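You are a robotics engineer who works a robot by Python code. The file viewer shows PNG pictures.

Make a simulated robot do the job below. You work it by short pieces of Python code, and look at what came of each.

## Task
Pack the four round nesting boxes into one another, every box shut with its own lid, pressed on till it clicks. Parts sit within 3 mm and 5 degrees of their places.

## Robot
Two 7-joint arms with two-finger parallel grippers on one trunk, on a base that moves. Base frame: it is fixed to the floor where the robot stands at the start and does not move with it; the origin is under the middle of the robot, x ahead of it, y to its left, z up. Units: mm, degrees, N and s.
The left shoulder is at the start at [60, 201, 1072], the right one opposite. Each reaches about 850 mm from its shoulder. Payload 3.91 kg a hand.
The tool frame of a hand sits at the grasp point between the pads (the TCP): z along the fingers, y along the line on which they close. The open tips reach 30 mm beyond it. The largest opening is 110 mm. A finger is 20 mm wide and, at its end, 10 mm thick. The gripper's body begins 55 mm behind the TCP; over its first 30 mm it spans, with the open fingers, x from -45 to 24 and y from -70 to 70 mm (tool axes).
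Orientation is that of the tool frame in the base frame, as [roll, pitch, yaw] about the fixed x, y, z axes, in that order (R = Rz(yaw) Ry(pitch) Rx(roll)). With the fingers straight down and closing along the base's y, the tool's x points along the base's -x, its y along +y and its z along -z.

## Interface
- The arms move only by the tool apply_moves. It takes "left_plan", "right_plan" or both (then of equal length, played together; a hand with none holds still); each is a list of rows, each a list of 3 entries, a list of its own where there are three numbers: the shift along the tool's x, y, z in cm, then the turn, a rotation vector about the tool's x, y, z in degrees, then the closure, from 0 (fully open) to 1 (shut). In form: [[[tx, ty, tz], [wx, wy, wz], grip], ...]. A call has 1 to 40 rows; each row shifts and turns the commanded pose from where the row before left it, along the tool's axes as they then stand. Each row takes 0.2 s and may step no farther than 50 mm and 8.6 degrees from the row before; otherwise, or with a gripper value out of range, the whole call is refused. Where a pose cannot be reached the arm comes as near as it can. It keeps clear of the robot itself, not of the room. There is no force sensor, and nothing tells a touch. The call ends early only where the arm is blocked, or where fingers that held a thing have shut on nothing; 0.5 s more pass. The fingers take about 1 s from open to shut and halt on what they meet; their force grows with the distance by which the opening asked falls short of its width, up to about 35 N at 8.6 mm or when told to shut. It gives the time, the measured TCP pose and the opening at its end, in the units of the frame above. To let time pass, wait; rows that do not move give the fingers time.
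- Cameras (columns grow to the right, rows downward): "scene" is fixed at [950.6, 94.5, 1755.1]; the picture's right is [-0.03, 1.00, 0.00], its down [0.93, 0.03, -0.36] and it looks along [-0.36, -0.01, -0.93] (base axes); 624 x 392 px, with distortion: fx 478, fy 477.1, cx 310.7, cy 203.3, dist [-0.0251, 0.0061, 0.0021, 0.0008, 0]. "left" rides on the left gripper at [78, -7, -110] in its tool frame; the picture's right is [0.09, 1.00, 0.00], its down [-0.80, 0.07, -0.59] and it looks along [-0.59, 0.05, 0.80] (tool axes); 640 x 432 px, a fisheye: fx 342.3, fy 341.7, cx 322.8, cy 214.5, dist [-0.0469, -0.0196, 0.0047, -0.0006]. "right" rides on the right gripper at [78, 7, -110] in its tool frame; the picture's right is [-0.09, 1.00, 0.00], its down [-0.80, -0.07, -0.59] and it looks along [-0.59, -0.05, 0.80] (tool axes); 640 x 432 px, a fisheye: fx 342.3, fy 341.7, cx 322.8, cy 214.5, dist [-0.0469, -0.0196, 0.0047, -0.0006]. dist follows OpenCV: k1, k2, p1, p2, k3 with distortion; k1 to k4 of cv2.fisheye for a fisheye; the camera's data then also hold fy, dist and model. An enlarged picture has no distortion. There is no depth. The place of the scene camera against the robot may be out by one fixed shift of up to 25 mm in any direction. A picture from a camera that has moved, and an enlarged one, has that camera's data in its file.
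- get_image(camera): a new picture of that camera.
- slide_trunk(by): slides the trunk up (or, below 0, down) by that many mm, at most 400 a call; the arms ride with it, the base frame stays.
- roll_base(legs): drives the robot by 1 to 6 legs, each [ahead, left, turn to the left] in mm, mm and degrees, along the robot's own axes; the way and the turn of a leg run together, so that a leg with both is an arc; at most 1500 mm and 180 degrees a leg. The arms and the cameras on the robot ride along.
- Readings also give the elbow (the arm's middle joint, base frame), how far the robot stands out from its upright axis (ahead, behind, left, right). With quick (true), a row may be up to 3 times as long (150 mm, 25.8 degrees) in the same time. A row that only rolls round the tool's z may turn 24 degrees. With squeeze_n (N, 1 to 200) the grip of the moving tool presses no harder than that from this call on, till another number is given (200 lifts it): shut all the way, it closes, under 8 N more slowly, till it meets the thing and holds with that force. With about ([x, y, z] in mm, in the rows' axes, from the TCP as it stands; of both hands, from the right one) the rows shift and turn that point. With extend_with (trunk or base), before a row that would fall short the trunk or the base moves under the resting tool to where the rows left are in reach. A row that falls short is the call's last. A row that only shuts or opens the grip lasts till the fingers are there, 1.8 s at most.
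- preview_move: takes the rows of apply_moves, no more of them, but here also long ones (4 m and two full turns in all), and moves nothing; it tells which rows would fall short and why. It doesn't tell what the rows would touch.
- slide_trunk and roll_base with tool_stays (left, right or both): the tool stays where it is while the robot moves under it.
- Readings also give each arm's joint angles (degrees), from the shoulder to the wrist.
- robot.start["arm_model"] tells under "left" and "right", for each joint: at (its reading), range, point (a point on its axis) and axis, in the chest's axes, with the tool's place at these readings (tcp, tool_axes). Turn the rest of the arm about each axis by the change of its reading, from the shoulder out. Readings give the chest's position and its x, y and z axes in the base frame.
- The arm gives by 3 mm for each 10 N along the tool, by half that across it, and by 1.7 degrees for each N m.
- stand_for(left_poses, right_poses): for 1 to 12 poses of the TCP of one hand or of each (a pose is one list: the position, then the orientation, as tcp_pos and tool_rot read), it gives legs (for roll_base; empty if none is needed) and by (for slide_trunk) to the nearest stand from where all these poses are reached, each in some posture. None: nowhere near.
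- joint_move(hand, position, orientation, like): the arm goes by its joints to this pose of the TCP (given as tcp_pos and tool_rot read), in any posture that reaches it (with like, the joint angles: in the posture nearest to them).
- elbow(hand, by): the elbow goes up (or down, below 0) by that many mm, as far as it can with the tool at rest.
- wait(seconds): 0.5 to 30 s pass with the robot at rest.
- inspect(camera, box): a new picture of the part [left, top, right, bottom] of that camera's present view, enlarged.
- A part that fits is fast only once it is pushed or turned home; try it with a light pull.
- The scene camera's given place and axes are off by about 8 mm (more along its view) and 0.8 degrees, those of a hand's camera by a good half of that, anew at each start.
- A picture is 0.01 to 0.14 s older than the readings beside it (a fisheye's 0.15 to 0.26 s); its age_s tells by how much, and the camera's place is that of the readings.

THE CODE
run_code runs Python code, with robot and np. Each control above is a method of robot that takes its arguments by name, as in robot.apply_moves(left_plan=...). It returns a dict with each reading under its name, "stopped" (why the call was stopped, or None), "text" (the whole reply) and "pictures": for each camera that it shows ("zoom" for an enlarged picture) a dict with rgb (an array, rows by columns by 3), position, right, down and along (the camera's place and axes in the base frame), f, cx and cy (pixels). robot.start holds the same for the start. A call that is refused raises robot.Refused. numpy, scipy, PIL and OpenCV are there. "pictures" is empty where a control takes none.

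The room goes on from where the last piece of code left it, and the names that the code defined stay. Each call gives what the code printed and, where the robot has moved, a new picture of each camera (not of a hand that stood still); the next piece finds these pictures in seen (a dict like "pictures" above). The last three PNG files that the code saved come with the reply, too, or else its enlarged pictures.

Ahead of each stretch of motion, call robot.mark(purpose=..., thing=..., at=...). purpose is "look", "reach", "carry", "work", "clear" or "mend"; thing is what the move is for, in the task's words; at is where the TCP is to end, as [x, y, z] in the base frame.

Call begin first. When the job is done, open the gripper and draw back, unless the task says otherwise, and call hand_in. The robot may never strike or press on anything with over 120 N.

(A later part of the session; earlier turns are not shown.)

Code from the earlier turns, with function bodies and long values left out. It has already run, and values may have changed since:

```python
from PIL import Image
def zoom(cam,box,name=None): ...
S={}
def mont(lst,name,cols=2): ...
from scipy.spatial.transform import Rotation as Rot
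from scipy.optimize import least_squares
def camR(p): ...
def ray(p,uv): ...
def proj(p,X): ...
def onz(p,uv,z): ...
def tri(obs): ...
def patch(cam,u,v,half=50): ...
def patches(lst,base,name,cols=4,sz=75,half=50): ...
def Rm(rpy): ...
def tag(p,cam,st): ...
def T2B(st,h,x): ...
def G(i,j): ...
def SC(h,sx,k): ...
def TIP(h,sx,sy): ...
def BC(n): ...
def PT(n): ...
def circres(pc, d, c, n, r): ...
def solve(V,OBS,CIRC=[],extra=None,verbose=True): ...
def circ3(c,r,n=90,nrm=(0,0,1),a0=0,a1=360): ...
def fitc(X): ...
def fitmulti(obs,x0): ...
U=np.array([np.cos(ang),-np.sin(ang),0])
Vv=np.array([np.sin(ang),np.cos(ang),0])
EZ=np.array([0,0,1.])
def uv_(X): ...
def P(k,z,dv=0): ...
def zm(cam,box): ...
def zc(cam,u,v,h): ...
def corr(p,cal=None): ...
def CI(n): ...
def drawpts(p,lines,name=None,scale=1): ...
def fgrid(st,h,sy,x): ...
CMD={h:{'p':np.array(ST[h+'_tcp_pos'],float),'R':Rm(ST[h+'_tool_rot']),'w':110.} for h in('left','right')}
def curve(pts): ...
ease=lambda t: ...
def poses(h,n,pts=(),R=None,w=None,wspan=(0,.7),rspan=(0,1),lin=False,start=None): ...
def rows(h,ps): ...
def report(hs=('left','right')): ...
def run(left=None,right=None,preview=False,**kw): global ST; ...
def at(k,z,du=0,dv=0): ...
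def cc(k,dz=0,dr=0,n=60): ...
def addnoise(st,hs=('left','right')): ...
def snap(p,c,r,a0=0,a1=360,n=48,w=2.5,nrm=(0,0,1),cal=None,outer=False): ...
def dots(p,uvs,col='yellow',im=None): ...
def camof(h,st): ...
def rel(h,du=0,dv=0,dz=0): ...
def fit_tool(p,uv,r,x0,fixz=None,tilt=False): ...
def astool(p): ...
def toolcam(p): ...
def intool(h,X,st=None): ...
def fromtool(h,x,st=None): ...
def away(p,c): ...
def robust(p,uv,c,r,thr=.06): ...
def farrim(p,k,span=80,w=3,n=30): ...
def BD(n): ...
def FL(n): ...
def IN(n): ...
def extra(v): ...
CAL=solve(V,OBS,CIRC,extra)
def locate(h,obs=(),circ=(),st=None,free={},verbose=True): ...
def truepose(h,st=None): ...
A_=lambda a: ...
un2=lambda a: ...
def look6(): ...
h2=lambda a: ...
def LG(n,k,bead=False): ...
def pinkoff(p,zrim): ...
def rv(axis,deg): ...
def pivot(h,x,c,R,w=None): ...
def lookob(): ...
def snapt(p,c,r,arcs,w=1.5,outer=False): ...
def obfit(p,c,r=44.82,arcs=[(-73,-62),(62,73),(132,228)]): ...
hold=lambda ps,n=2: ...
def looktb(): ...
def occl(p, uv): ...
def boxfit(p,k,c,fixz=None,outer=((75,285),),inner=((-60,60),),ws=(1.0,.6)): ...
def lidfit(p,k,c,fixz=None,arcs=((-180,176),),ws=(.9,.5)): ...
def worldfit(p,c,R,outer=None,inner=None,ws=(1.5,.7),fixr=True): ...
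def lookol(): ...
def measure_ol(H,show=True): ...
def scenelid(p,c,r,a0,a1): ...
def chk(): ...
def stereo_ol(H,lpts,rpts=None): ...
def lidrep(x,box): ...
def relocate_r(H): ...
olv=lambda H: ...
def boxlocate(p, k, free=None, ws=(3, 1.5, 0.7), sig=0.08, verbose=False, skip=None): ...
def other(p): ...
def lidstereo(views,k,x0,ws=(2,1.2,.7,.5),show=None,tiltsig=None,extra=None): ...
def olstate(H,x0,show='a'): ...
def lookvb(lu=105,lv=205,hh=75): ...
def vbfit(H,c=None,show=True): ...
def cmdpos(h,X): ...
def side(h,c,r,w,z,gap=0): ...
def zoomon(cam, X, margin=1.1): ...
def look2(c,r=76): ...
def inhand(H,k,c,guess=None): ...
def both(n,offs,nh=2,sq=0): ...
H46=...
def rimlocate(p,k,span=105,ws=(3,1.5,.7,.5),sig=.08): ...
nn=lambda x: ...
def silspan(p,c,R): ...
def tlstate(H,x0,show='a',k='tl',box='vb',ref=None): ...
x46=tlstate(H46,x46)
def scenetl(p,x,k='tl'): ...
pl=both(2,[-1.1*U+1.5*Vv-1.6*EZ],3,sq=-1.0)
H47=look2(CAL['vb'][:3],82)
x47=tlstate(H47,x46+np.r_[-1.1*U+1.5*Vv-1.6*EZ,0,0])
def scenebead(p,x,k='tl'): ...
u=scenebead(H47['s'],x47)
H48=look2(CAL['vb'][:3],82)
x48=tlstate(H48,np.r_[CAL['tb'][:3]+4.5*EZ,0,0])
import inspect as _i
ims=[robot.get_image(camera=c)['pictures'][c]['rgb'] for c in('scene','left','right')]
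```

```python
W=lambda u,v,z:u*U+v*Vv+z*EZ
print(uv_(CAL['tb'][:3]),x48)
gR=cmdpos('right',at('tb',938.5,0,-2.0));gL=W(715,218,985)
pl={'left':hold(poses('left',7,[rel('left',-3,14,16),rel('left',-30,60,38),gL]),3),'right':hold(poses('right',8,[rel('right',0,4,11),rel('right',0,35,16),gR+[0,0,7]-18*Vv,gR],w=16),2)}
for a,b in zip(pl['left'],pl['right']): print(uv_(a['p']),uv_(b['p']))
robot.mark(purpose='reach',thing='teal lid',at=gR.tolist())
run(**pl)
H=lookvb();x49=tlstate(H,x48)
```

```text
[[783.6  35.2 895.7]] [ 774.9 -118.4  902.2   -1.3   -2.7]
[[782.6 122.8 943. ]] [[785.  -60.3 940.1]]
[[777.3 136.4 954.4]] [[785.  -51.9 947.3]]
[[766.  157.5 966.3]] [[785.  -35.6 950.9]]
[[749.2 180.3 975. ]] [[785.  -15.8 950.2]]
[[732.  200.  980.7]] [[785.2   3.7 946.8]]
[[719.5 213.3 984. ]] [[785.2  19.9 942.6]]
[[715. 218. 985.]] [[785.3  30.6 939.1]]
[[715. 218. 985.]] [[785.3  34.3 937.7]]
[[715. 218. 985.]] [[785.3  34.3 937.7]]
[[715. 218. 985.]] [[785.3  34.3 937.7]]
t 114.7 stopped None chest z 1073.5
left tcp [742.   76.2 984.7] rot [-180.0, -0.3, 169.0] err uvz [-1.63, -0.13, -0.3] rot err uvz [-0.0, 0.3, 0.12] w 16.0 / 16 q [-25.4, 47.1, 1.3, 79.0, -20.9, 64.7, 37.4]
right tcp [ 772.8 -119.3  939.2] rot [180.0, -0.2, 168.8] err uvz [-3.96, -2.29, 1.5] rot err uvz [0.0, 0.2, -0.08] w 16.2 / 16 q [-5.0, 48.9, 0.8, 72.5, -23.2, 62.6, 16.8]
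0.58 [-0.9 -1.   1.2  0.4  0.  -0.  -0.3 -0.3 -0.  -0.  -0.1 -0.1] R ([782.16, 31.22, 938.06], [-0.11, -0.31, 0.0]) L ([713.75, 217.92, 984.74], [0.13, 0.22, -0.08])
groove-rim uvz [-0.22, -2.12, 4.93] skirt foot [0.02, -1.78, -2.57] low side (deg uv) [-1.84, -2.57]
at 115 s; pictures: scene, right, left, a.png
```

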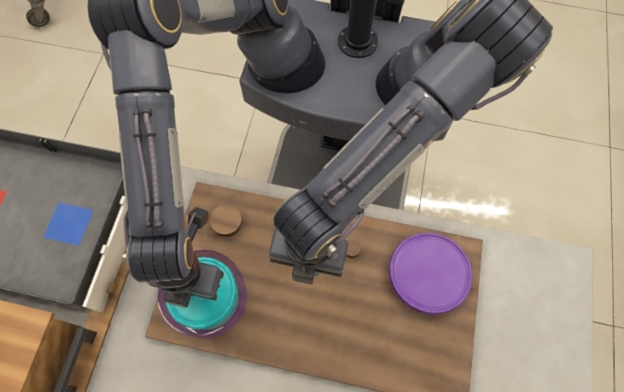

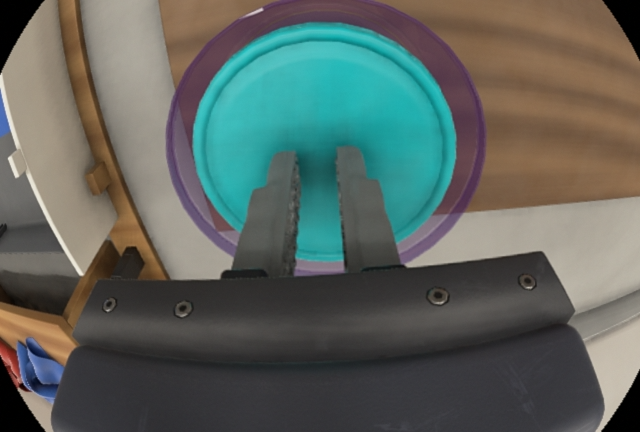

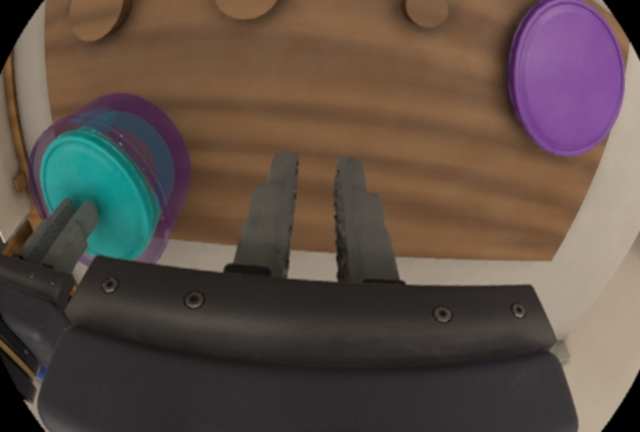

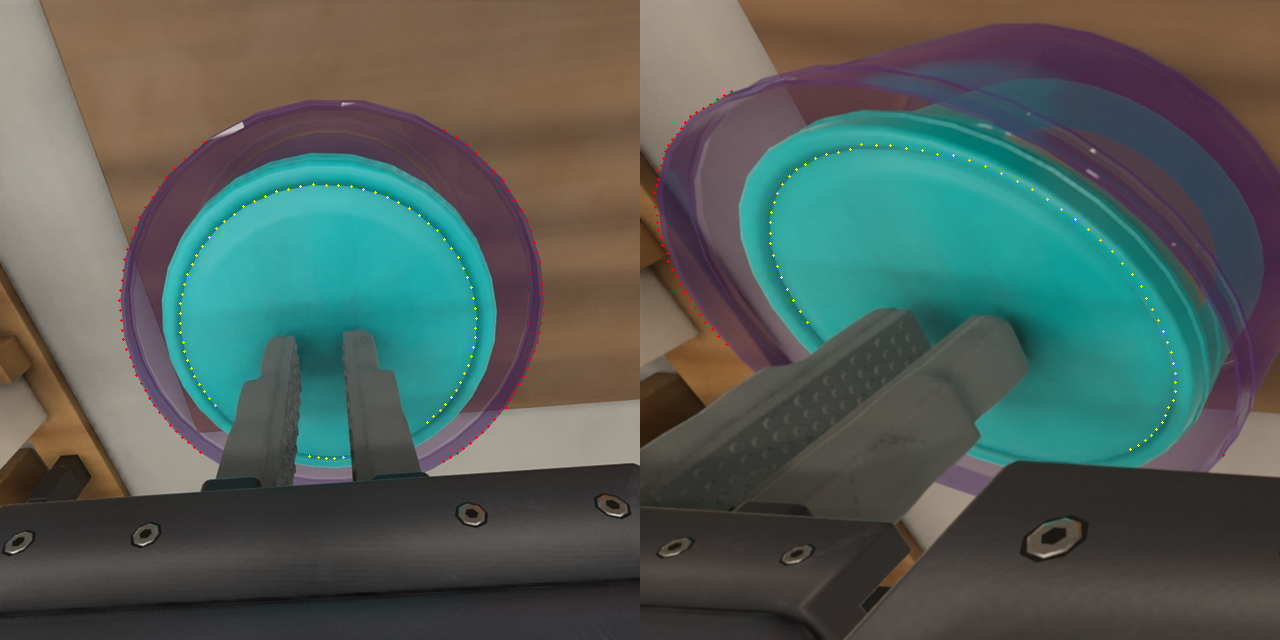

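```python
g=rel('right',1.2,2.2,-6.2)
robot.mark(purpose='work',thing='teal lid',at=g.tolist())
run(right=hold(poses('right',3,[rel('right',1.0,1.9,-3),g]),2))
H=lookvb();x50=tlstate(H,x49)
```

```text
t 115.8 stopped None chest z 1073.6
right tcp [ 776.5 -116.7  934.2] rot [179.9, -0.1, 168.9] err uvz [-2.03, -1.23, 2.7] rot err uvz [0.1, 0.1, 0.02] w 16.3 / 16 q [-5.0, 49.8, 0.7, 72.0, -23.2, 62.2, 17.0]
0.48 [ 0.1 -1.6 -0.8  0.6  0.   0.  -0.4 -0.4 -0.1 -0.  -0.  -0.1] R ([783.96, 34.63, 933.07], [0.0, -0.49, -0.06]) L ([713.5, 218.06, 984.88], [0.13, 0.21, -0.1])
groove-rim uvz [-0.48, -2.0, 4.92] skirt foot [-0.42, -1.62, -2.58] low side (deg uv) [-0.41, -2.9]
at 116 s; pictures: scene, right, a.png
```

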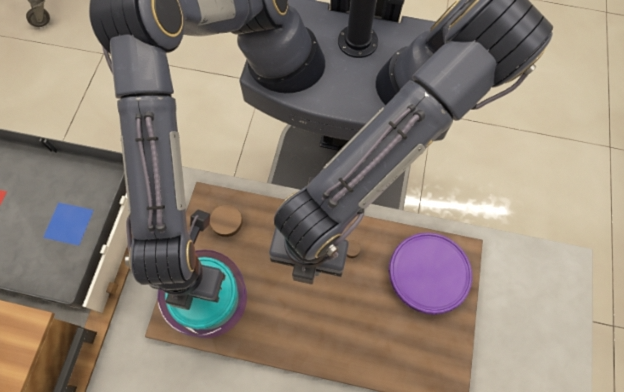

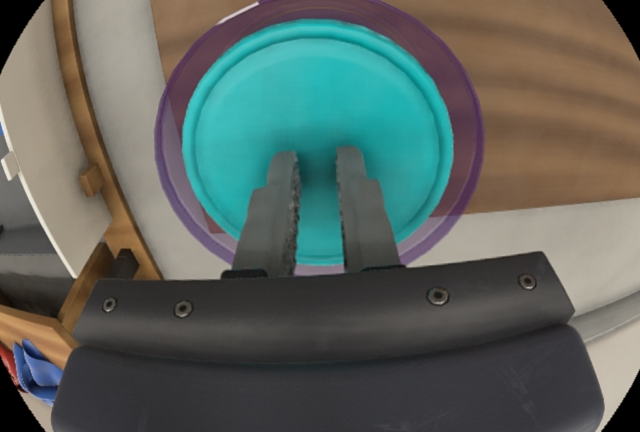

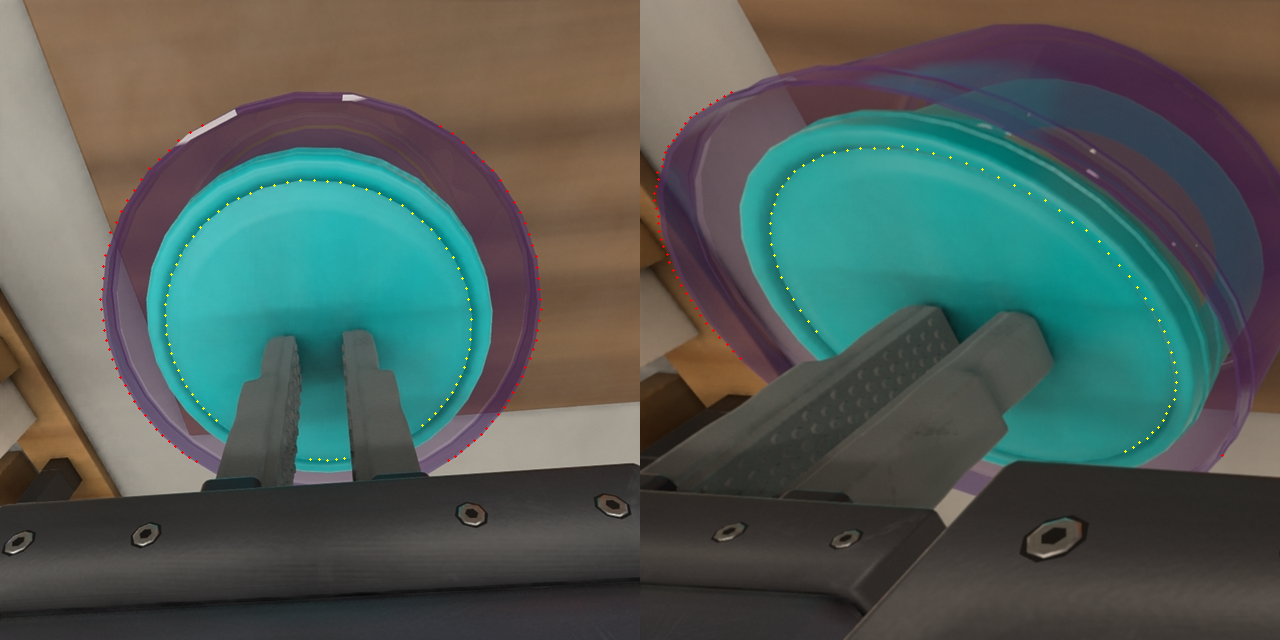

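```python
g=rel('right',.6,2.6,-3.6)
robot.mark(purpose='work',thing='teal lid',at=g.tolist())
c0=CMD['right']
ps=[dict(c0,p=rel('right',.3,1.3,-.3)),dict(c0,p=rel('right',.55,2.3,-1.2)),dict(c0,p=rel('right',.6,2.6,-2.5)),dict(c0,p=g)]
run(right=hold(ps,2))
H=lookvb();x51=tlstate(H,x50+[0,1,-1.3,0,1.4])
```

```text
t 117.1 stopped None chest z 1073.5
right tcp [ 776.8 -114.4  929.9] rot [180.0, -0.2, 169.0] err uvz [-2.78, -1.51, 2.0] rot err uvz [-0.0, 0.2, 0.12] w 15.8 / 16 q [-5.3, 50.3, 0.7, 72.0, -23.3, 61.9, 17.3]
0.43 [-0.1 -0.8  0.3  0.  -0.  -0.  -0.5 -0.5 -0.3  0.  -0.  -0.1] R ([784.47, 37.8, 929.36], [-0.02, -0.02, 0.02]) L ([713.43, 218.06, 985.08], [0.13, 0.2, -0.13])
groove-rim uvz [-0.37, 0.63, 2.13] skirt foot [-0.38, 0.59, -5.37] low side (deg uv) [0.07, 0.3]
at 117 s; pictures: scene, right, a.png
```

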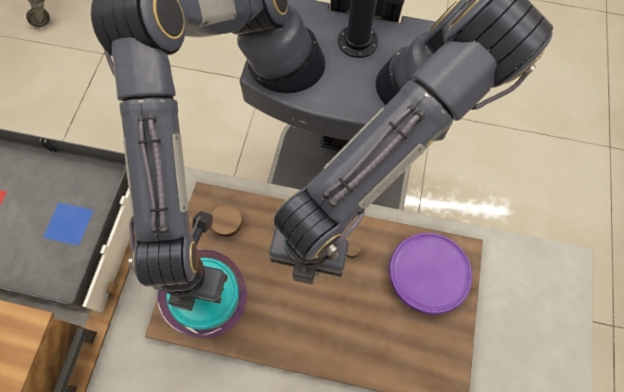

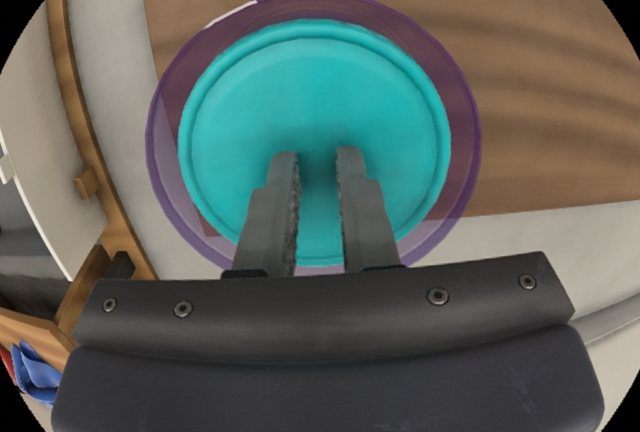

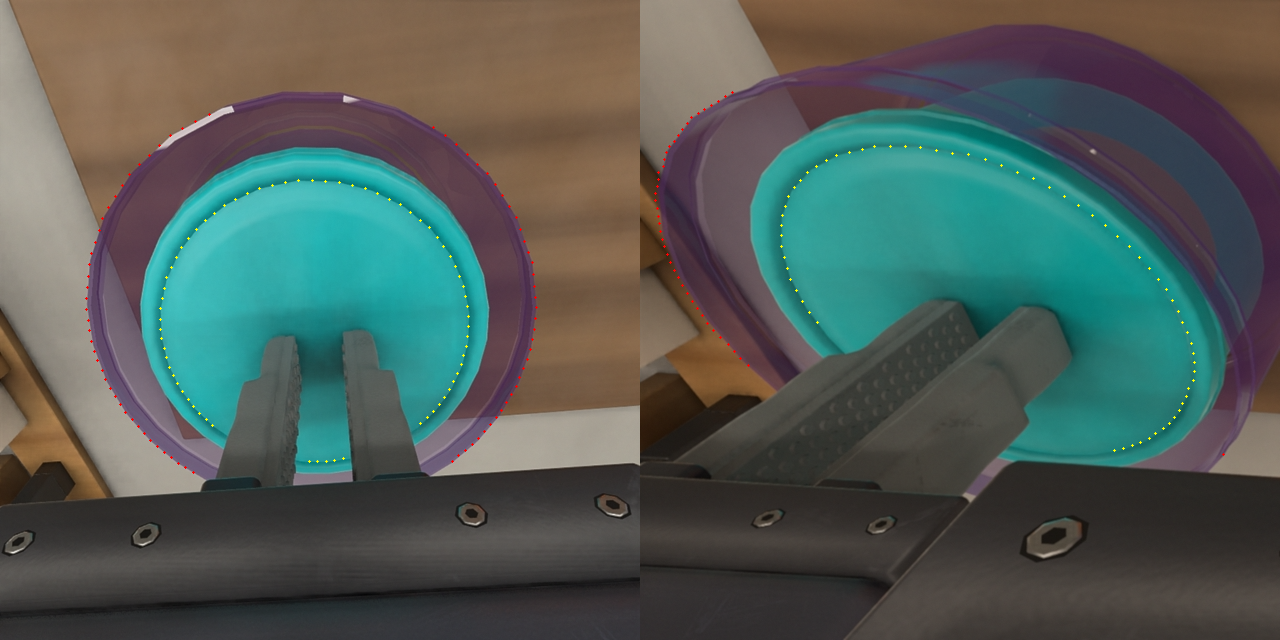

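```python
def tlfit(H):
    fv,u1=boxfit(H['r'],'vb',intool('right',CAL['vb'][:3],H['r']['st']),outer=((-180,176),),inner=None,ws=(3,1.5,.7))
    fl,u2=lidfit(H['r'],'tl',np.array(fv[:3])+[0,0,10.3],ws=(2,1,.5))
    print('purple',fv,'teal lid',fl,'lid-purple (tool)',np.round(np.array(fl[:3])-fv[:3],2).tolist());return fv,fl
H51=H;tlfit(H51)
p0=CMD['right']['p'].copy()
robot.mark(purpose='work',thing='teal lid',at=(p0-[0,0,1]).tolist())
run(right=hold(poses('right',5,[p0-[0,0,13.8]]),2))
Hp=lookvb();x52=tlstate(Hp,x51-[0,0,1,0,0],show=None);tlfit(Hp)
run(right=hold(poses('right',3,[p0-[0,0,1.3]]),2))
H53=lookvb();x53=tlstate(H53,x52);tlfit(H53)
```

```text
purple [1.69, -2.62, 21.9, 0.07] teal lid [1.27, -2.1, 31.48, 0.04] lid-purple (tool) [-0.42, 0.52, 9.58]
t 118.6 stopped None chest z 1073.2
right tcp [ 778.  -114.6  928.9] rot [-179.9, 0.0, 168.8] err uvz [-1.57, -1.48, 14.8] rot err uvz [-0.1, 0.0, -0.08] w 15.8 / 16 q [-5.3, 50.9, 0.5, 71.5, -23.4, 61.7, 17.3]
0.45 [ 0.  -1.9 -0.4  0.4 -0.  -0.  -0.2 -0.6 -0.1  0.  -0.3 -0.1] R ([784.56, 37.81, 927.65], [-0.18, -0.49, -0.06]) L ([712.53, 217.93, 985.37], [0.15, 0.23, -0.07])
groove-rim uvz [-0.07, 0.52, 0.7] skirt foot [-0.1, 0.48, -6.8] low side (deg uv) [0.28, 0.32]
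purple [2.12, -2.48, 20.37, 0.07] teal lid [1.3, -2.09, 31.3, 0.05] lid-purple (tool) [-0.82, 0.39, 10.93]
t 119.7 stopped None chest z 1072.7
right tcp [ 777.9 -113.2  929.1] rot [180.0, -0.1, 168.8] err uvz [-1.93, -0.12, 2.5] rot err uvz [0.0, 0.1, -0.08] w 15.8 / 16 q [-5.4, 50.5, 0.5, 71.9, -23.3, 61.8, 17.4]
0.52 [ -0.4  -0.2   1.    0.1   0.    0.  -15.1   0.7  -9.8   0.   -3.5   0. ] R ([785.11, 37.98, 928.24], [-0.12, 0.06, -0.06]) L ([709.02, 209.64, 994.57], [2.72, 0.46, 1.89])
groove-rim uvz [0.2, 0.73, 1.0] skirt foot [0.2, 0.68, -6.5] low side (deg uv) [-0.01, 0.4]
purple [2.21, -2.68, 20.75, 0.06] teal lid [1.29, -2.1, 31.43, 0.05] lid-purple (tool) [-0.92, 0.58, 10.68]
at 120 s; pictures: scene, a.png
```

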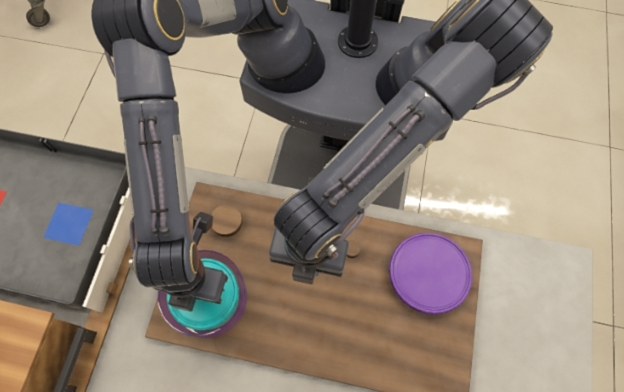

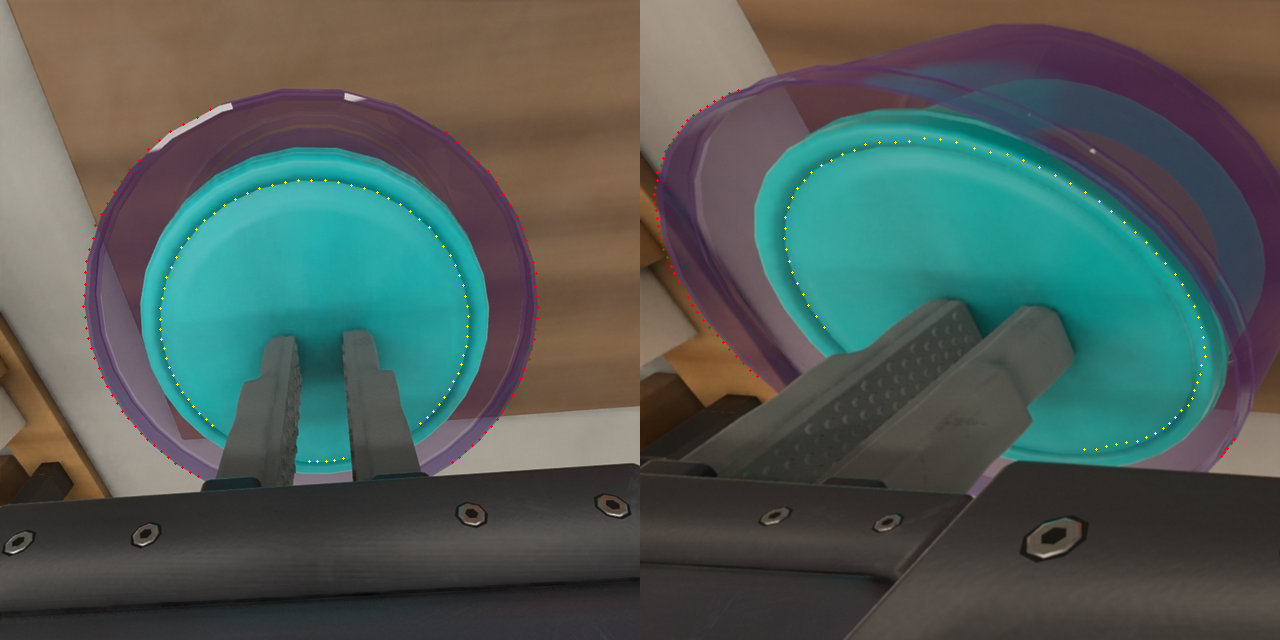

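```python
cV=CAL['vl'][:3].copy();RV=80.5
gL=side('left',cV,RV,16,894,4);gR=side('right',cV,RV,16,894,4)
print(uv_(gL),uv_(gR))
c0=CMD['right']
st=dict(c0,p=rel('right',-.8,-.5,0))
pr=[st]+poses('right',15,[rel('right',-1,1,14),rel('right',-12,35,27),W(720,180,950),W(655,315,918),gR],start=st)
plf=poses('left',16,[W(690,340,965),W(655,500,925),gL])
pl={'left':hold(plf,2),'right':hold(pr,2)}
for a,b in zip(pl['left'],pl['right']): print(uv_(a['p']),uv_(b['p']))
r=run(preview=True,**pl)
```

```text
[[643.6 547.4 893.4]] [[644.4 343.5 893.2]]
[[714.3 221.3 984.5]] [[786.3  38.6 926.6]]
[[712.3 230.9 982.9]] [[786.1  39.3 930.4]]
[[709.1 246.6 980.2]] [[784.3  45.2 940. ]]
[[704.8 267.7 976.5]] [[779.2  60.9 948.3]]
[[699.4 293.4 971.9]] [[769.3  83.6 951.6]]
[[693.3 322.6 966.4]] [[755.9 110.7 952.2]]
[[686.6 354.3 960. ]] [[740.3 141.1 951.1]]
[[679.6 387.1 952.8]] [[723.8 173.5 947.9]]
[[672.6 419.7 945.1]] [[707.4 206.7 942.6]]
[[665.7 450.8 936.5]] [[691.6 239.  936. ]]
[[659.4 479.  927.1]] [[677.2 269.  928.4]]
[[653.9 503.1 917.3]] [[665.  295.3 919.8]]
[[649.5 522.4 908.1]] [[655.5 316.5 910.6]]
[[646.2 536.3 900.4]] [[649.  331.7 902. ]]
[[644.2 544.7 895.2]] [[645.5 340.6 895.6]]
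[[643.6 547.4 893.4]] [[644.4 343.5 893.2]]
[[643.6 547.4 893.4]] [[644.4 343.5 893.2]]
[[643.6 547.4 893.4]] [[644.4 343.5 893.2]]
every row is in reach
at 120 s; pictures: scene
```

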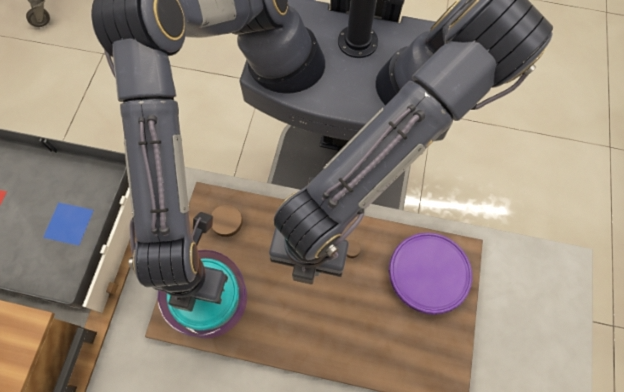

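```python
robot.mark(purpose='reach',thing='purple lid',at=gR.tolist())
run(**pl)
H=look2(cV,84)
print(truepose('right'),truepose('left'))
F=inhand(H,'vl',cV)
```

```text
t 124.5 stopped None chest z 1072.0
left tcp [737.5 411.9 892.4] rot [-180.0, -0.3, 169.0] err uvz [0.64, -1.02, -1.0] rot err uvz [-0.0, 0.3, 0.12] w 16.0 / 16 q [12.2, 30.9, -6.6, 103.5, -23.8, 42.1, -0.2]
right tcp [696.3 210.4 895.2] rot [-179.9, -0.2, 168.8] err uvz [-1.72, -2.78, 2.0] rot err uvz [-0.1, 0.2, -0.08] w 15.8 / 16 q [-38.7, 62.6, 2.9, 78.3, -21.8, 54.5, 55.3]
([640.8, 340.84, 893.5], [-0.1, 0.21, -0.04]) ([643.69, 546.61, 893.31], [0.01, 0.26, -0.13])
right [ -1.9 104.2  44.9] [-0.48, 100.9, 43.72, 0.07]
left [   0.6 -101.7   44.9] [0.9, -101.49, 41.95, 0.07]
at 124 s; pictures: scene, right, left, a.png
```

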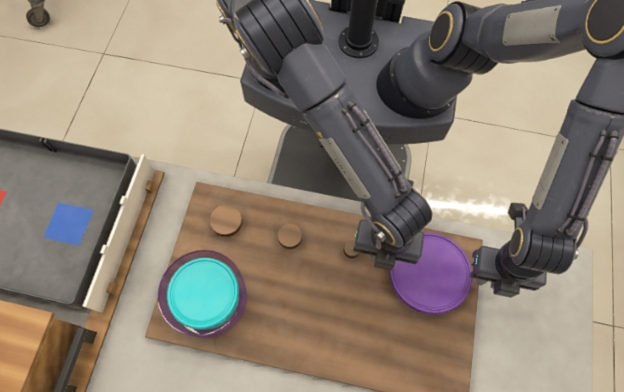

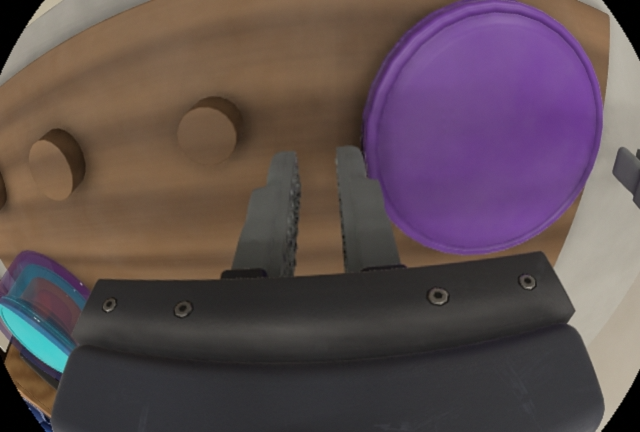

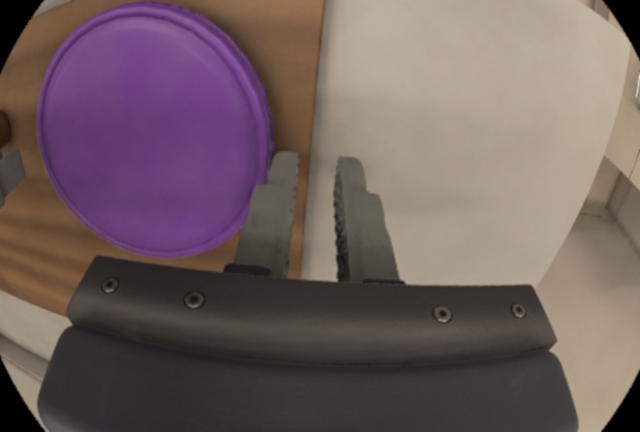

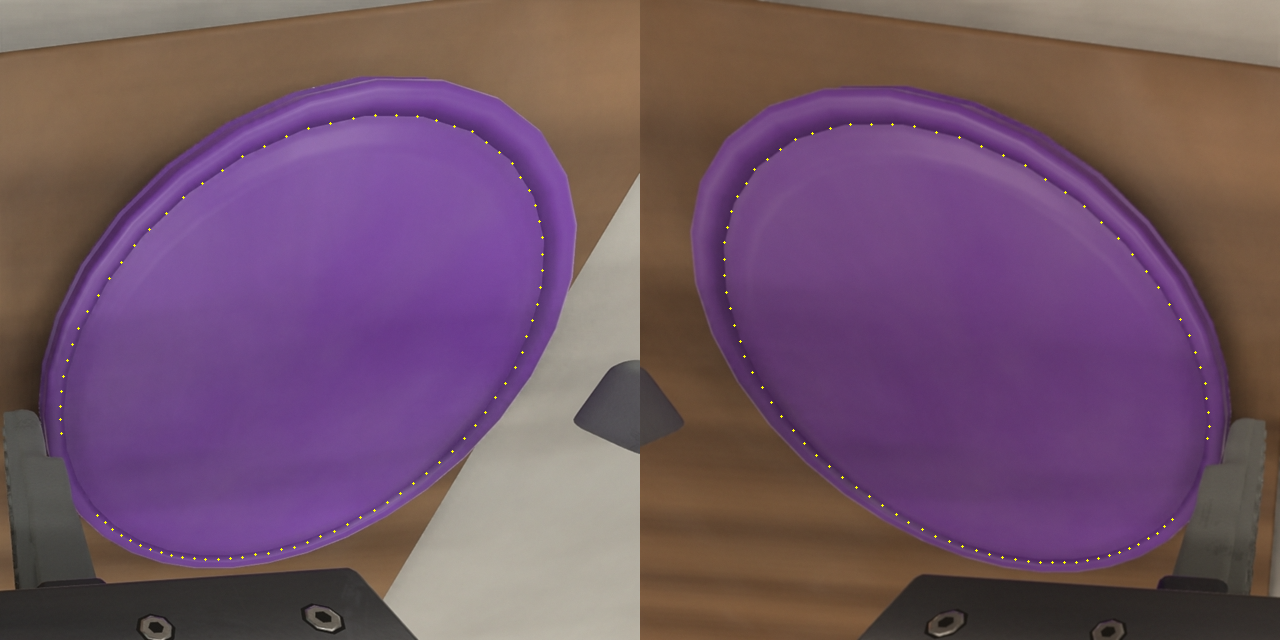

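```python
gR=rel('right',1.0,-.5,-25.0);gL=rel('left',-.9,.3,-24.6)
robot.mark(purpose='reach',thing='purple lid',at=gR.tolist())
run(left=hold(poses('left',4,[gL]),2),right=hold(poses('right',4,[gR]),2))
H=look2(cV,84)
print(truepose('right'),truepose('left'))
F=inhand(H,'vl',cV)
```

```text
t 125.7 stopped None chest z 1072.0
left tcp [734.6 414.4 868.3] rot [-179.9, -0.3, 169.0] err uvz [-1.78, 0.57, -0.5] rot err uvz [-0.1, 0.3, 0.12] w 16.0 / 16 q [13.2, 33.9, -7.4, 104.1, -24.5, 38.2, 0.1]
right tcp [696.7 210.5 870.1] rot [-179.9, -0.2, 168.8] err uvz [-2.35, -2.11, 1.9] rot err uvz [-0.1, 0.2, -0.08] w 15.8 / 16 q [-38.3, 65.4, 2.2, 78.5, -22.3, 51.5, 55.5]
([643.53, 340.6, 867.88], [0.02, 0.07, 0.01]) ([642.12, 548.0, 869.01], [-0.15, 0.17, -0.06])
right [  0.8 104.3  19.5] [0.68, 102.11, 18.96, 0.1]
left [  -0.7 -103.    20.9] [-0.76, -104.15, 20.58, 0.07]
at 126 s; pictures: scene, right, left, a.png
```

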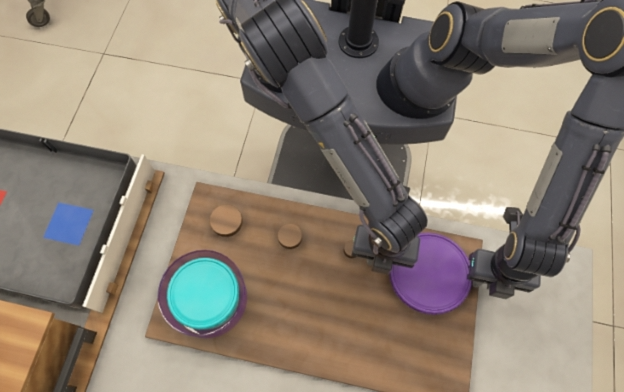

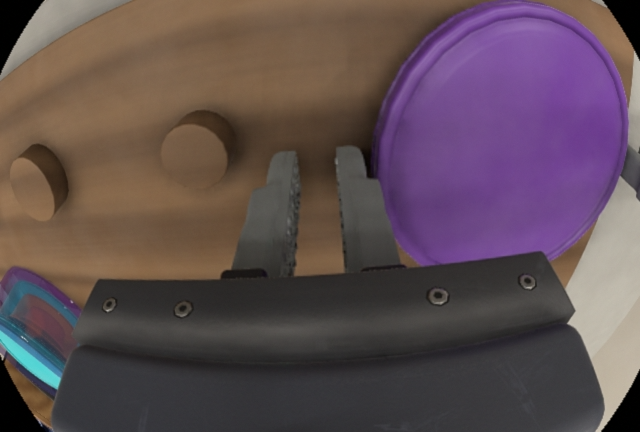

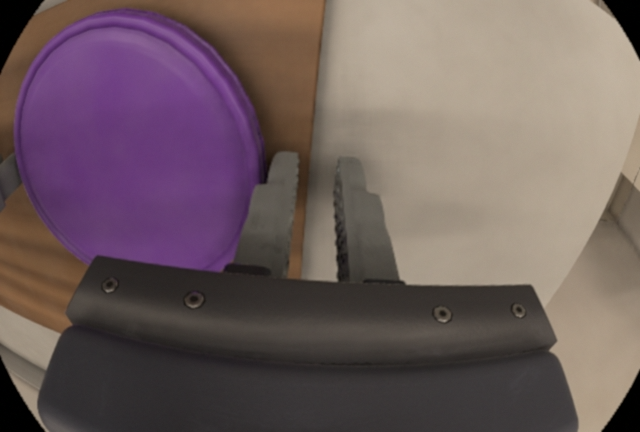

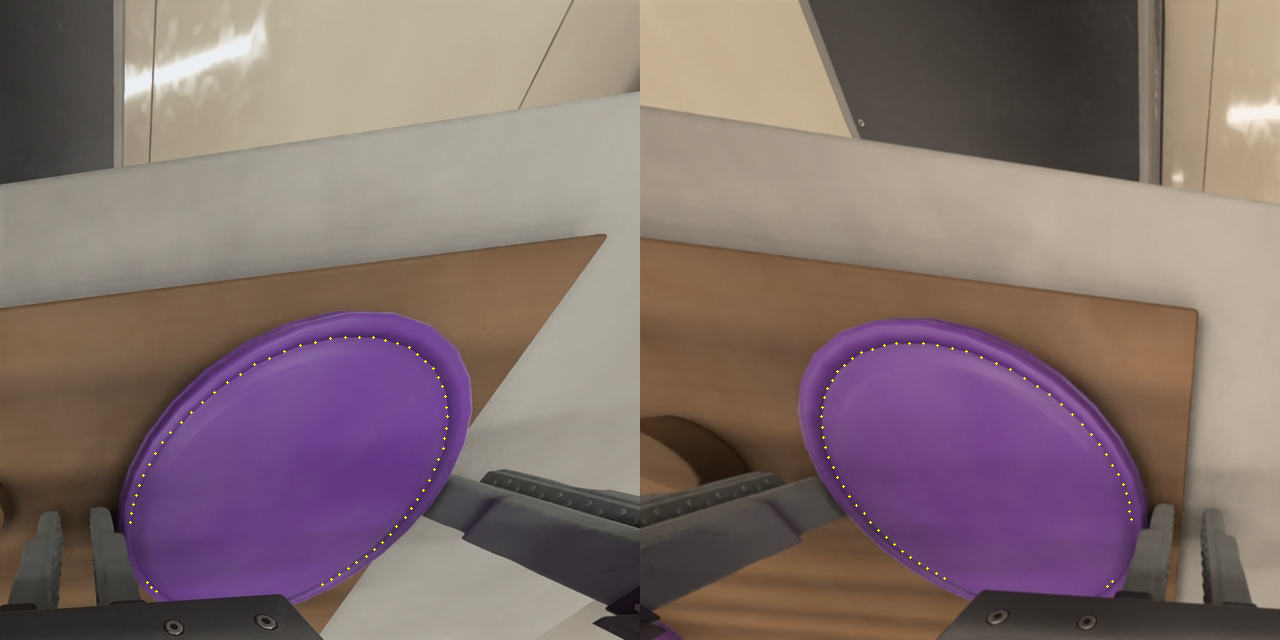

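```python
gR=rel('right',-.4,7.1,.6);gL=rel('left',.6,-9.1,-.6)
robot.mark(purpose='reach',thing='purple lid',at=gR.tolist())
run(left=hold(poses('left',3,[gL]),2),right=hold(poses('right',3,[gR]),2))
H=look2(cV,76)
print(truepose('right'),truepose('left'))
F=inhand(H,'vl',cV,guess={'right':[0,98.5,19.6],'left':[0,-98.5,20]})
print('cmd gap',(CMD['left']['p']-CMD['right']['p'])@Vv)
```

```text
t 126.8 stopped None chest z 1072.0
left tcp [734.7 407.1 868.6] rot [179.6, 0.0, 169.0] err uvz [-0.88, 2.53, 0.4] rot err uvz [0.4, 0.0, 0.12] w 15.3 / 16 q [11.7, 34.1, -7.9, 104.5, -25.0, 37.8, 1.8]
right tcp [696.9 214.1 870.4] rot [-179.5, -0.1, 168.7] err uvz [-2.44, -5.64, 1.6] rot err uvz [-0.5, 0.1, -0.18] w 14.9 / 16 q [-38.8, 65.9, 2.1, 77.3, -22.2, 52.7, 55.8]
([642.42, 345.3, 870.71], [-0.59, 0.18, -0.12]) ([642.7, 541.99, 867.95], [0.4, 0.13, 0.06])
right [ 0.  98.5 19.6] [0.93, 97.03, 18.55, 0.07]
left [  0.  -98.5  20. ] [0.01, -98.98, 19.53, 0.05]
cmd gap 188.50000000000003
at 127 s; pictures: scene, right, left, a.png
```

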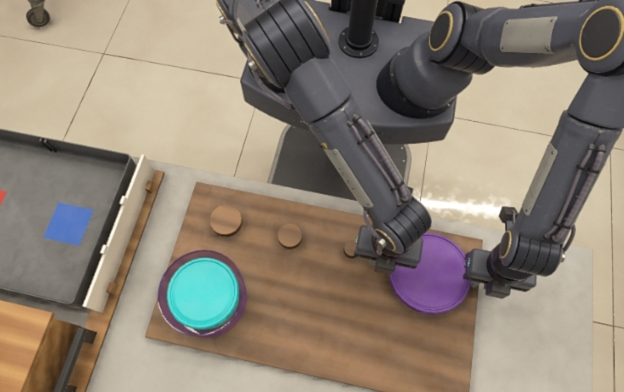

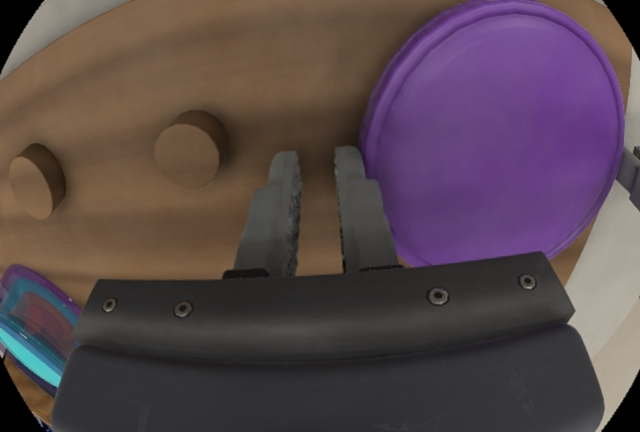

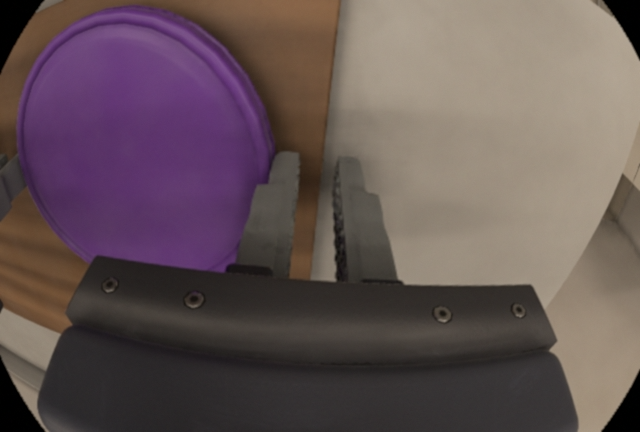

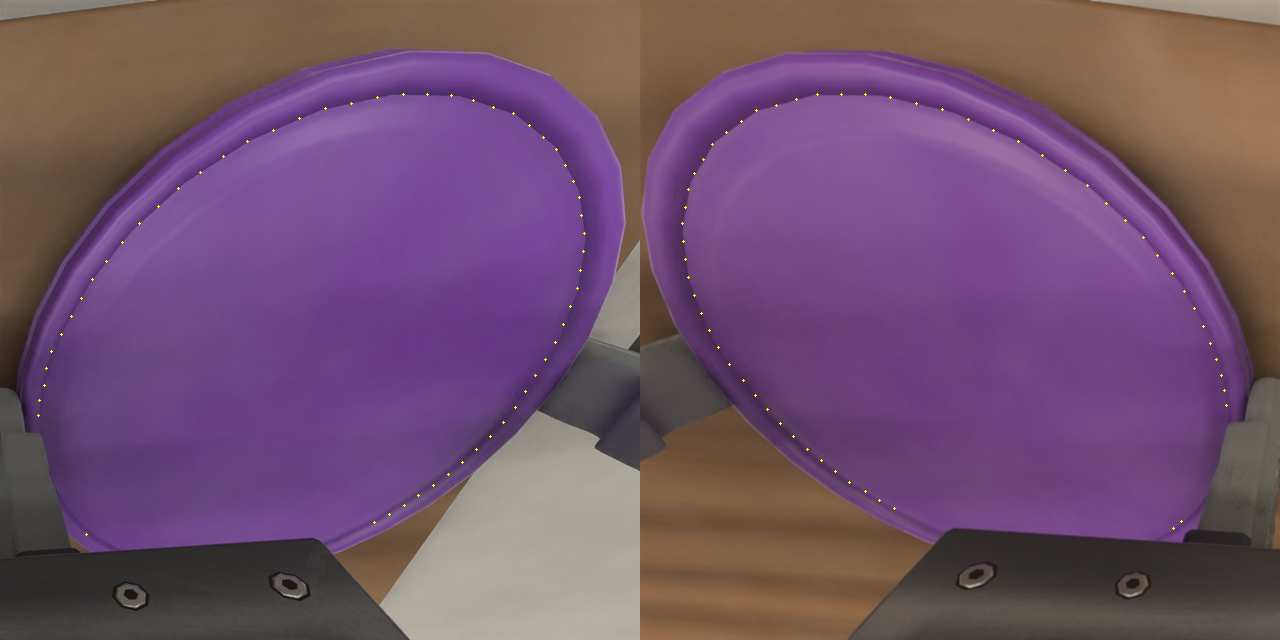

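```python
LC=W(642.7,443.7,848.4)   # commanded place of the lid's groove centre
def rigid(n,pts,Rw=None,nh=2,rspan=(0,1),lin=False,start=None,c=None):
    c=LC if c is None else c;f,L=curve([c]+list(pts));rvv=np.zeros(3) if Rw is None else Rot.from_matrix(Rw).as_rotvec();out={}
    for h in('left','right'):
        s=(start or CMD)[h];ps=[]
        for i in range(1,n+1):
            t=i/n;Q=Rot.from_rotvec(rvv*float(ease((t-rspan[0])/(rspan[1]-rspan[0])))).as_matrix()
            ps.append({'p':f(t if lin else ease(t))+Q@(s['p']-c),'R':Q@s['R'],'w':s['w']})
        out[h]=hold(ps,nh)
    return out
goal=at('vb',923.5,0,3.0)
pl=rigid(22,[LC+[0,0,18],W(652,415,900),W(690,310,938),W(745,160,946),W(778,58,938),goal],rv(U,-2.5),nh=3,rspan=(.5,.95))
for a,b in zip(pl['left'],pl['right']): print(uv_(a['p']),uv_(b['p']))
r=run(preview=True,**pl)
```

```text
[[643.3 538.6 870.6]] [[645.  350.1 871.2]]
[[643.6 537.6 877.6]] [[645.3 349.1 878.2]]
[[644.8 533.9 888.5]] [[646.5 345.4 889.1]]
[[647.6 525.3 901.7]] [[649.3 336.8 902.3]]
[[652.5 510.7 914.3]] [[654.2 322.2 914.9]]
[[659.5 491.  925.1]] [[661.2 302.5 925.7]]
[[667.9 467.6 935. ]] [[669.6 279.1 935.6]]
[[677.4 441.5 944.1]] [[679.1 253.  944.7]]
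[[687.7 412.9 951.4]] [[689.4 224.4 952. ]]
[[698.7 382.7 956.7]] [[700.4 194.2 957.3]]
[[710.1 351.6 960.3]] [[711.8 163.1 960.9]]
[[721.5 320.5 962.2]] [[723.2 132.  963. ]]
[[732.6 289.9 963. ]] [[734.3 101.4 964.4]]
[[743.  260.5 962.9]] [[744.7  72.1 965.3]]
[[752.5 233.  961.9]] [[754.2  44.5 965.4]]
[[760.9 207.8 960. ]] [[762.6  19.3 964.7]]
[[768.1 185.6 957.1]] [[769.8  -2.9 963.1]]
[[774.  166.8 953.2]] [[775.7 -21.5 960.4]]
[[778.4 152.1 948.6]] [[780.1 -36.2 956.7]]
[[781.4 141.8 944. ]] [[783.1 -46.5 952.6]]
[[783.  135.8 940.5]] [[784.7 -52.5 949.3]]
[[783.5 133.9 939.1]] [[785.2 -54.4 948. ]]
[[783.5 133.9 939.1]] [[785.2 -54.4 948. ]]
[[783.5 133.9 939.1]] [[785.2 -54.4 948. ]]
[[783.5 133.9 939.1]] [[785.2 -54.4 948. ]]
every row is in reach
at 127 s; pictures: scene
```

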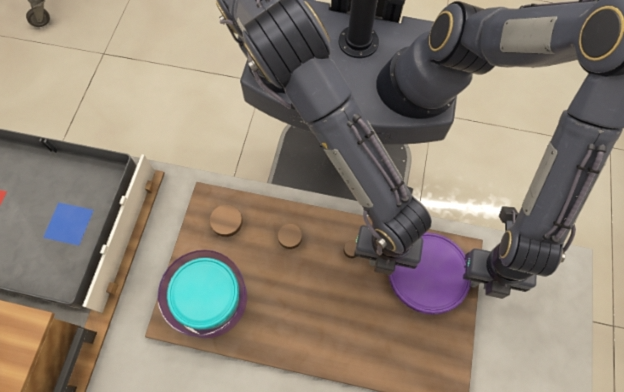

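```python
robot.mark(purpose='carry',thing='purple lid',at=pl['right'][-1]['p'].tolist())
run(**pl);LC=goal.copy()
H=look2(goal-[0,0,8],82)
print(truepose('right'),truepose('left'))
F2=inhand(H,'vl',goal,guess=F)
```

```text
t 131.9 stopped None chest z 1071.0
left tcp [793.2 -19.6 938.9] rot [-178.4, -0.2, 168.9] err uvz [-1.37, -0.13, -0.24] rot err uvz [0.9, 0.2, 0.02] w 15.0 / 16 q [-27.5, 68.1, 1.5, 50.3, -18.5, 71.5, 35.9]
right tcp [ 755.9 -210.7  949.9] rot [-177.1, -0.2, 168.7] err uvz [-2.82, -6.54, 1.94] rot err uvz [-0.4, 0.2, -0.18] w 14.8 / 16 q [1.7, 45.4, -1.8, 71.1, -24.2, 64.3, 7.8]
([782.27, -61.31, 948.0], [-2.9, 0.11, -0.27]) ([783.43, 135.21, 940.86], [-1.64, 0.17, -0.1])
right [ 0.9 97.  18.6] [0.69, 97.24, 19.09, 0.07]
left [  0.  -99.   19.5] [0.36, -96.25, 15.8, 0.07]
at 132 s; pictures: scene, right, left, a.png
```

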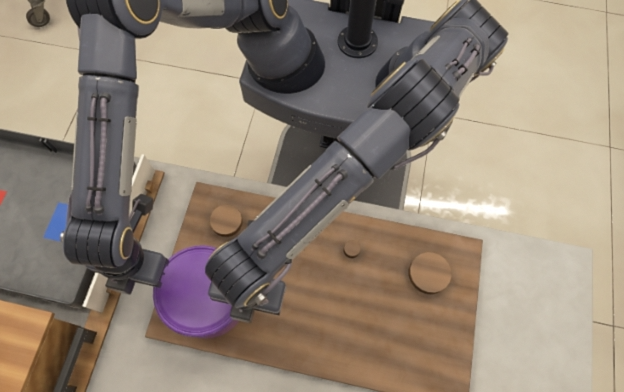

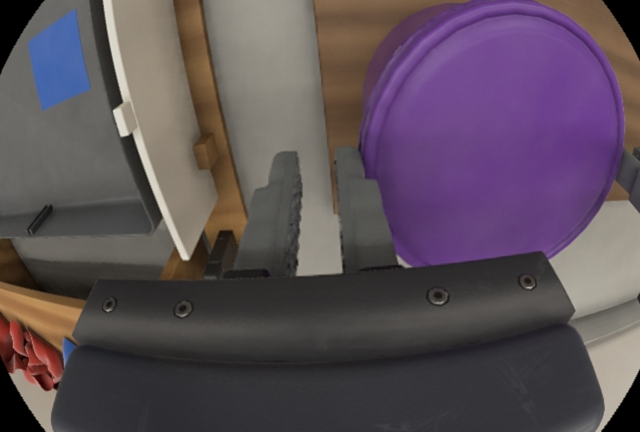

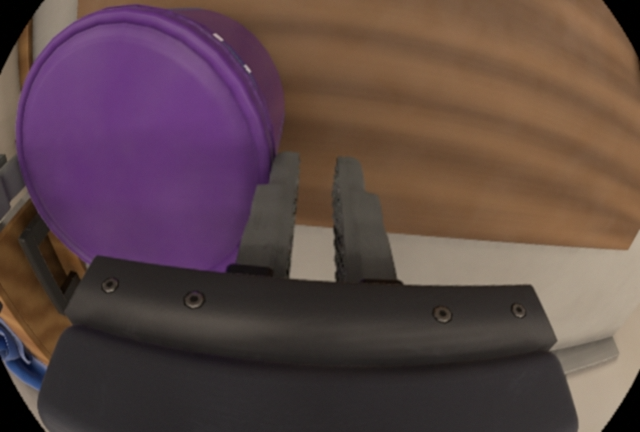

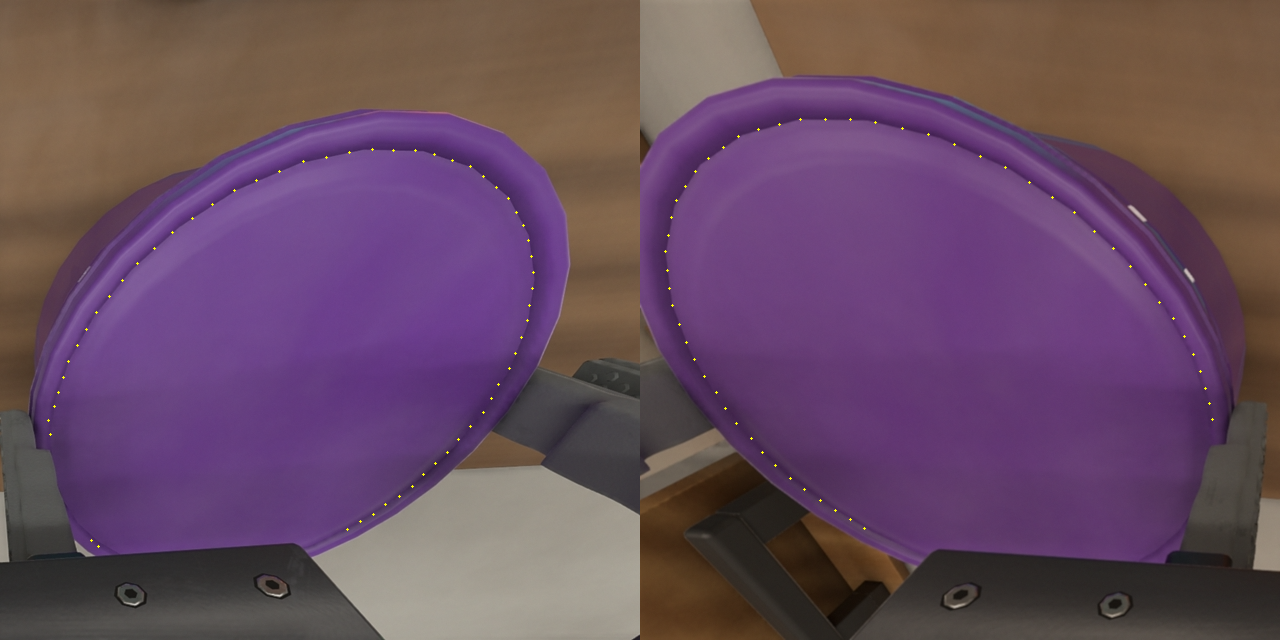

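```python
sc={}
for k_,v_ in list(globals().items()):
    if isinstance(v_,dict):
        if v_.get('cam',None) is not None and isinstance(v_.get('cam'),str) and v_['cam']=='scene': sc[k_]=v_
        else:
            for k2,v2 in v_.items():
                if isinstance(v2,dict) and isinstance(v2.get('cam'),str) and v2['cam']=='scene': sc[k_+'.'+str(k2)]=v2
print({k:(v['st']['t'] if 'st' in v and 't' in v['st'] else None,round(v['f'])) for k,v in sc.items()})
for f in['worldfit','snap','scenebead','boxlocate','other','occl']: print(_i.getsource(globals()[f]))
S=zc('scene',202,296,56)
Image.fromarray(S['rgb']).save('a.png')
```

```text
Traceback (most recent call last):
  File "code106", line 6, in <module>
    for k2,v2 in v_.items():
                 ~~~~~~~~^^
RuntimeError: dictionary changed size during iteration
at 132 s; pictures: none, as the robot has not moved
```

```python
def findsc():
    sc={}
    for k_,v_ in list(globals().items()):
        if isinstance(v_,dict) and k_!='sc':
            if isinstance(v_.get('cam'),str) and v_['cam']=='scene': sc[k_]=v_
            else:
                for k2,v2 in list(v_.items()):
                    if isinstance(v2,dict) and isinstance(v2.get('cam'),str) and v2['cam']=='scene': sc[k_+'.'+str(k2)]=v2
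    return sc
sc=findsc()
print({k:(v['st'].get('t') if 'st' in v else None,round(v['f'])) for k,v in sc.items()})
S60=zc('scene',202,296,56)
Image.fromarray(S60['rgb']).save('a.png')
```

```text
{'p': (0.0, 1847), 'Z1': (0.0, 1054), 'Z2': (0.0, 1073), 'S.tl': (0.0, 2311), 'S.ol': (0.0, 2646), 'S.vl': (0.0, 1847), 'S.pl': (0.0, 3077), 'S.vb': (0.0, 1846), 'S.pb': (0.0, 3081), 'S.tb': (0.0, 2057), 'S.ob': (0.0, 2630), 'P0.scene': (0.0, 478), 'F1': (0.0, 2406), 'F3': (0.0, 2617), 'F4': (0.0, 2291), 'P1.scene': (2.4, 478), 'G3': (2.4, 2881), 'G4': (2.4, 2885), 'H6.s': (12.7, 3852), 'H12.s': (19.9, 3852), 'H26.s': (36.2, 2877), 'H31.s': (61.7, 2435), 'H33.s': (67.1, 2892), 'H34.s': (68.4, 2892), 'H35.s': (69.3, 2892), 'H36.s': (70.3, 2892), 'H46.s': (110.3, 1922), 'H47.s': (111.4, 1922), 'H48.s': (112.6, 1922), 'v_.p': (0.0, 1847), 'v_.Z1': (0.0, 1054), 'v_.Z2': (0.0, 1073), 'v_.S.tl': (0.0, 2311), 'v_.S.ol': (0.0, 2646), 'v_.S.vl': (0.0, 1847), 'v_.S.pl': (0.0, 3077), 'v_.S.vb': (0.0, 1846), 'v_.S.pb': (0.0, 3081), 'v_.S.tb': (0.0, 2057), 'v_.S.ob': (0.0, 2630), 'v_.P0.scene': (0.0, 478), 'v_.F1': (0.0, 2406), 'v_.F3': (0.0, 2617), 'v_.F4': (0.0, 2291), 'v_.sc.p': (0.0, 1847), 'v2': (0.0, 1847)}
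at 132 s; pictures: a.png
```

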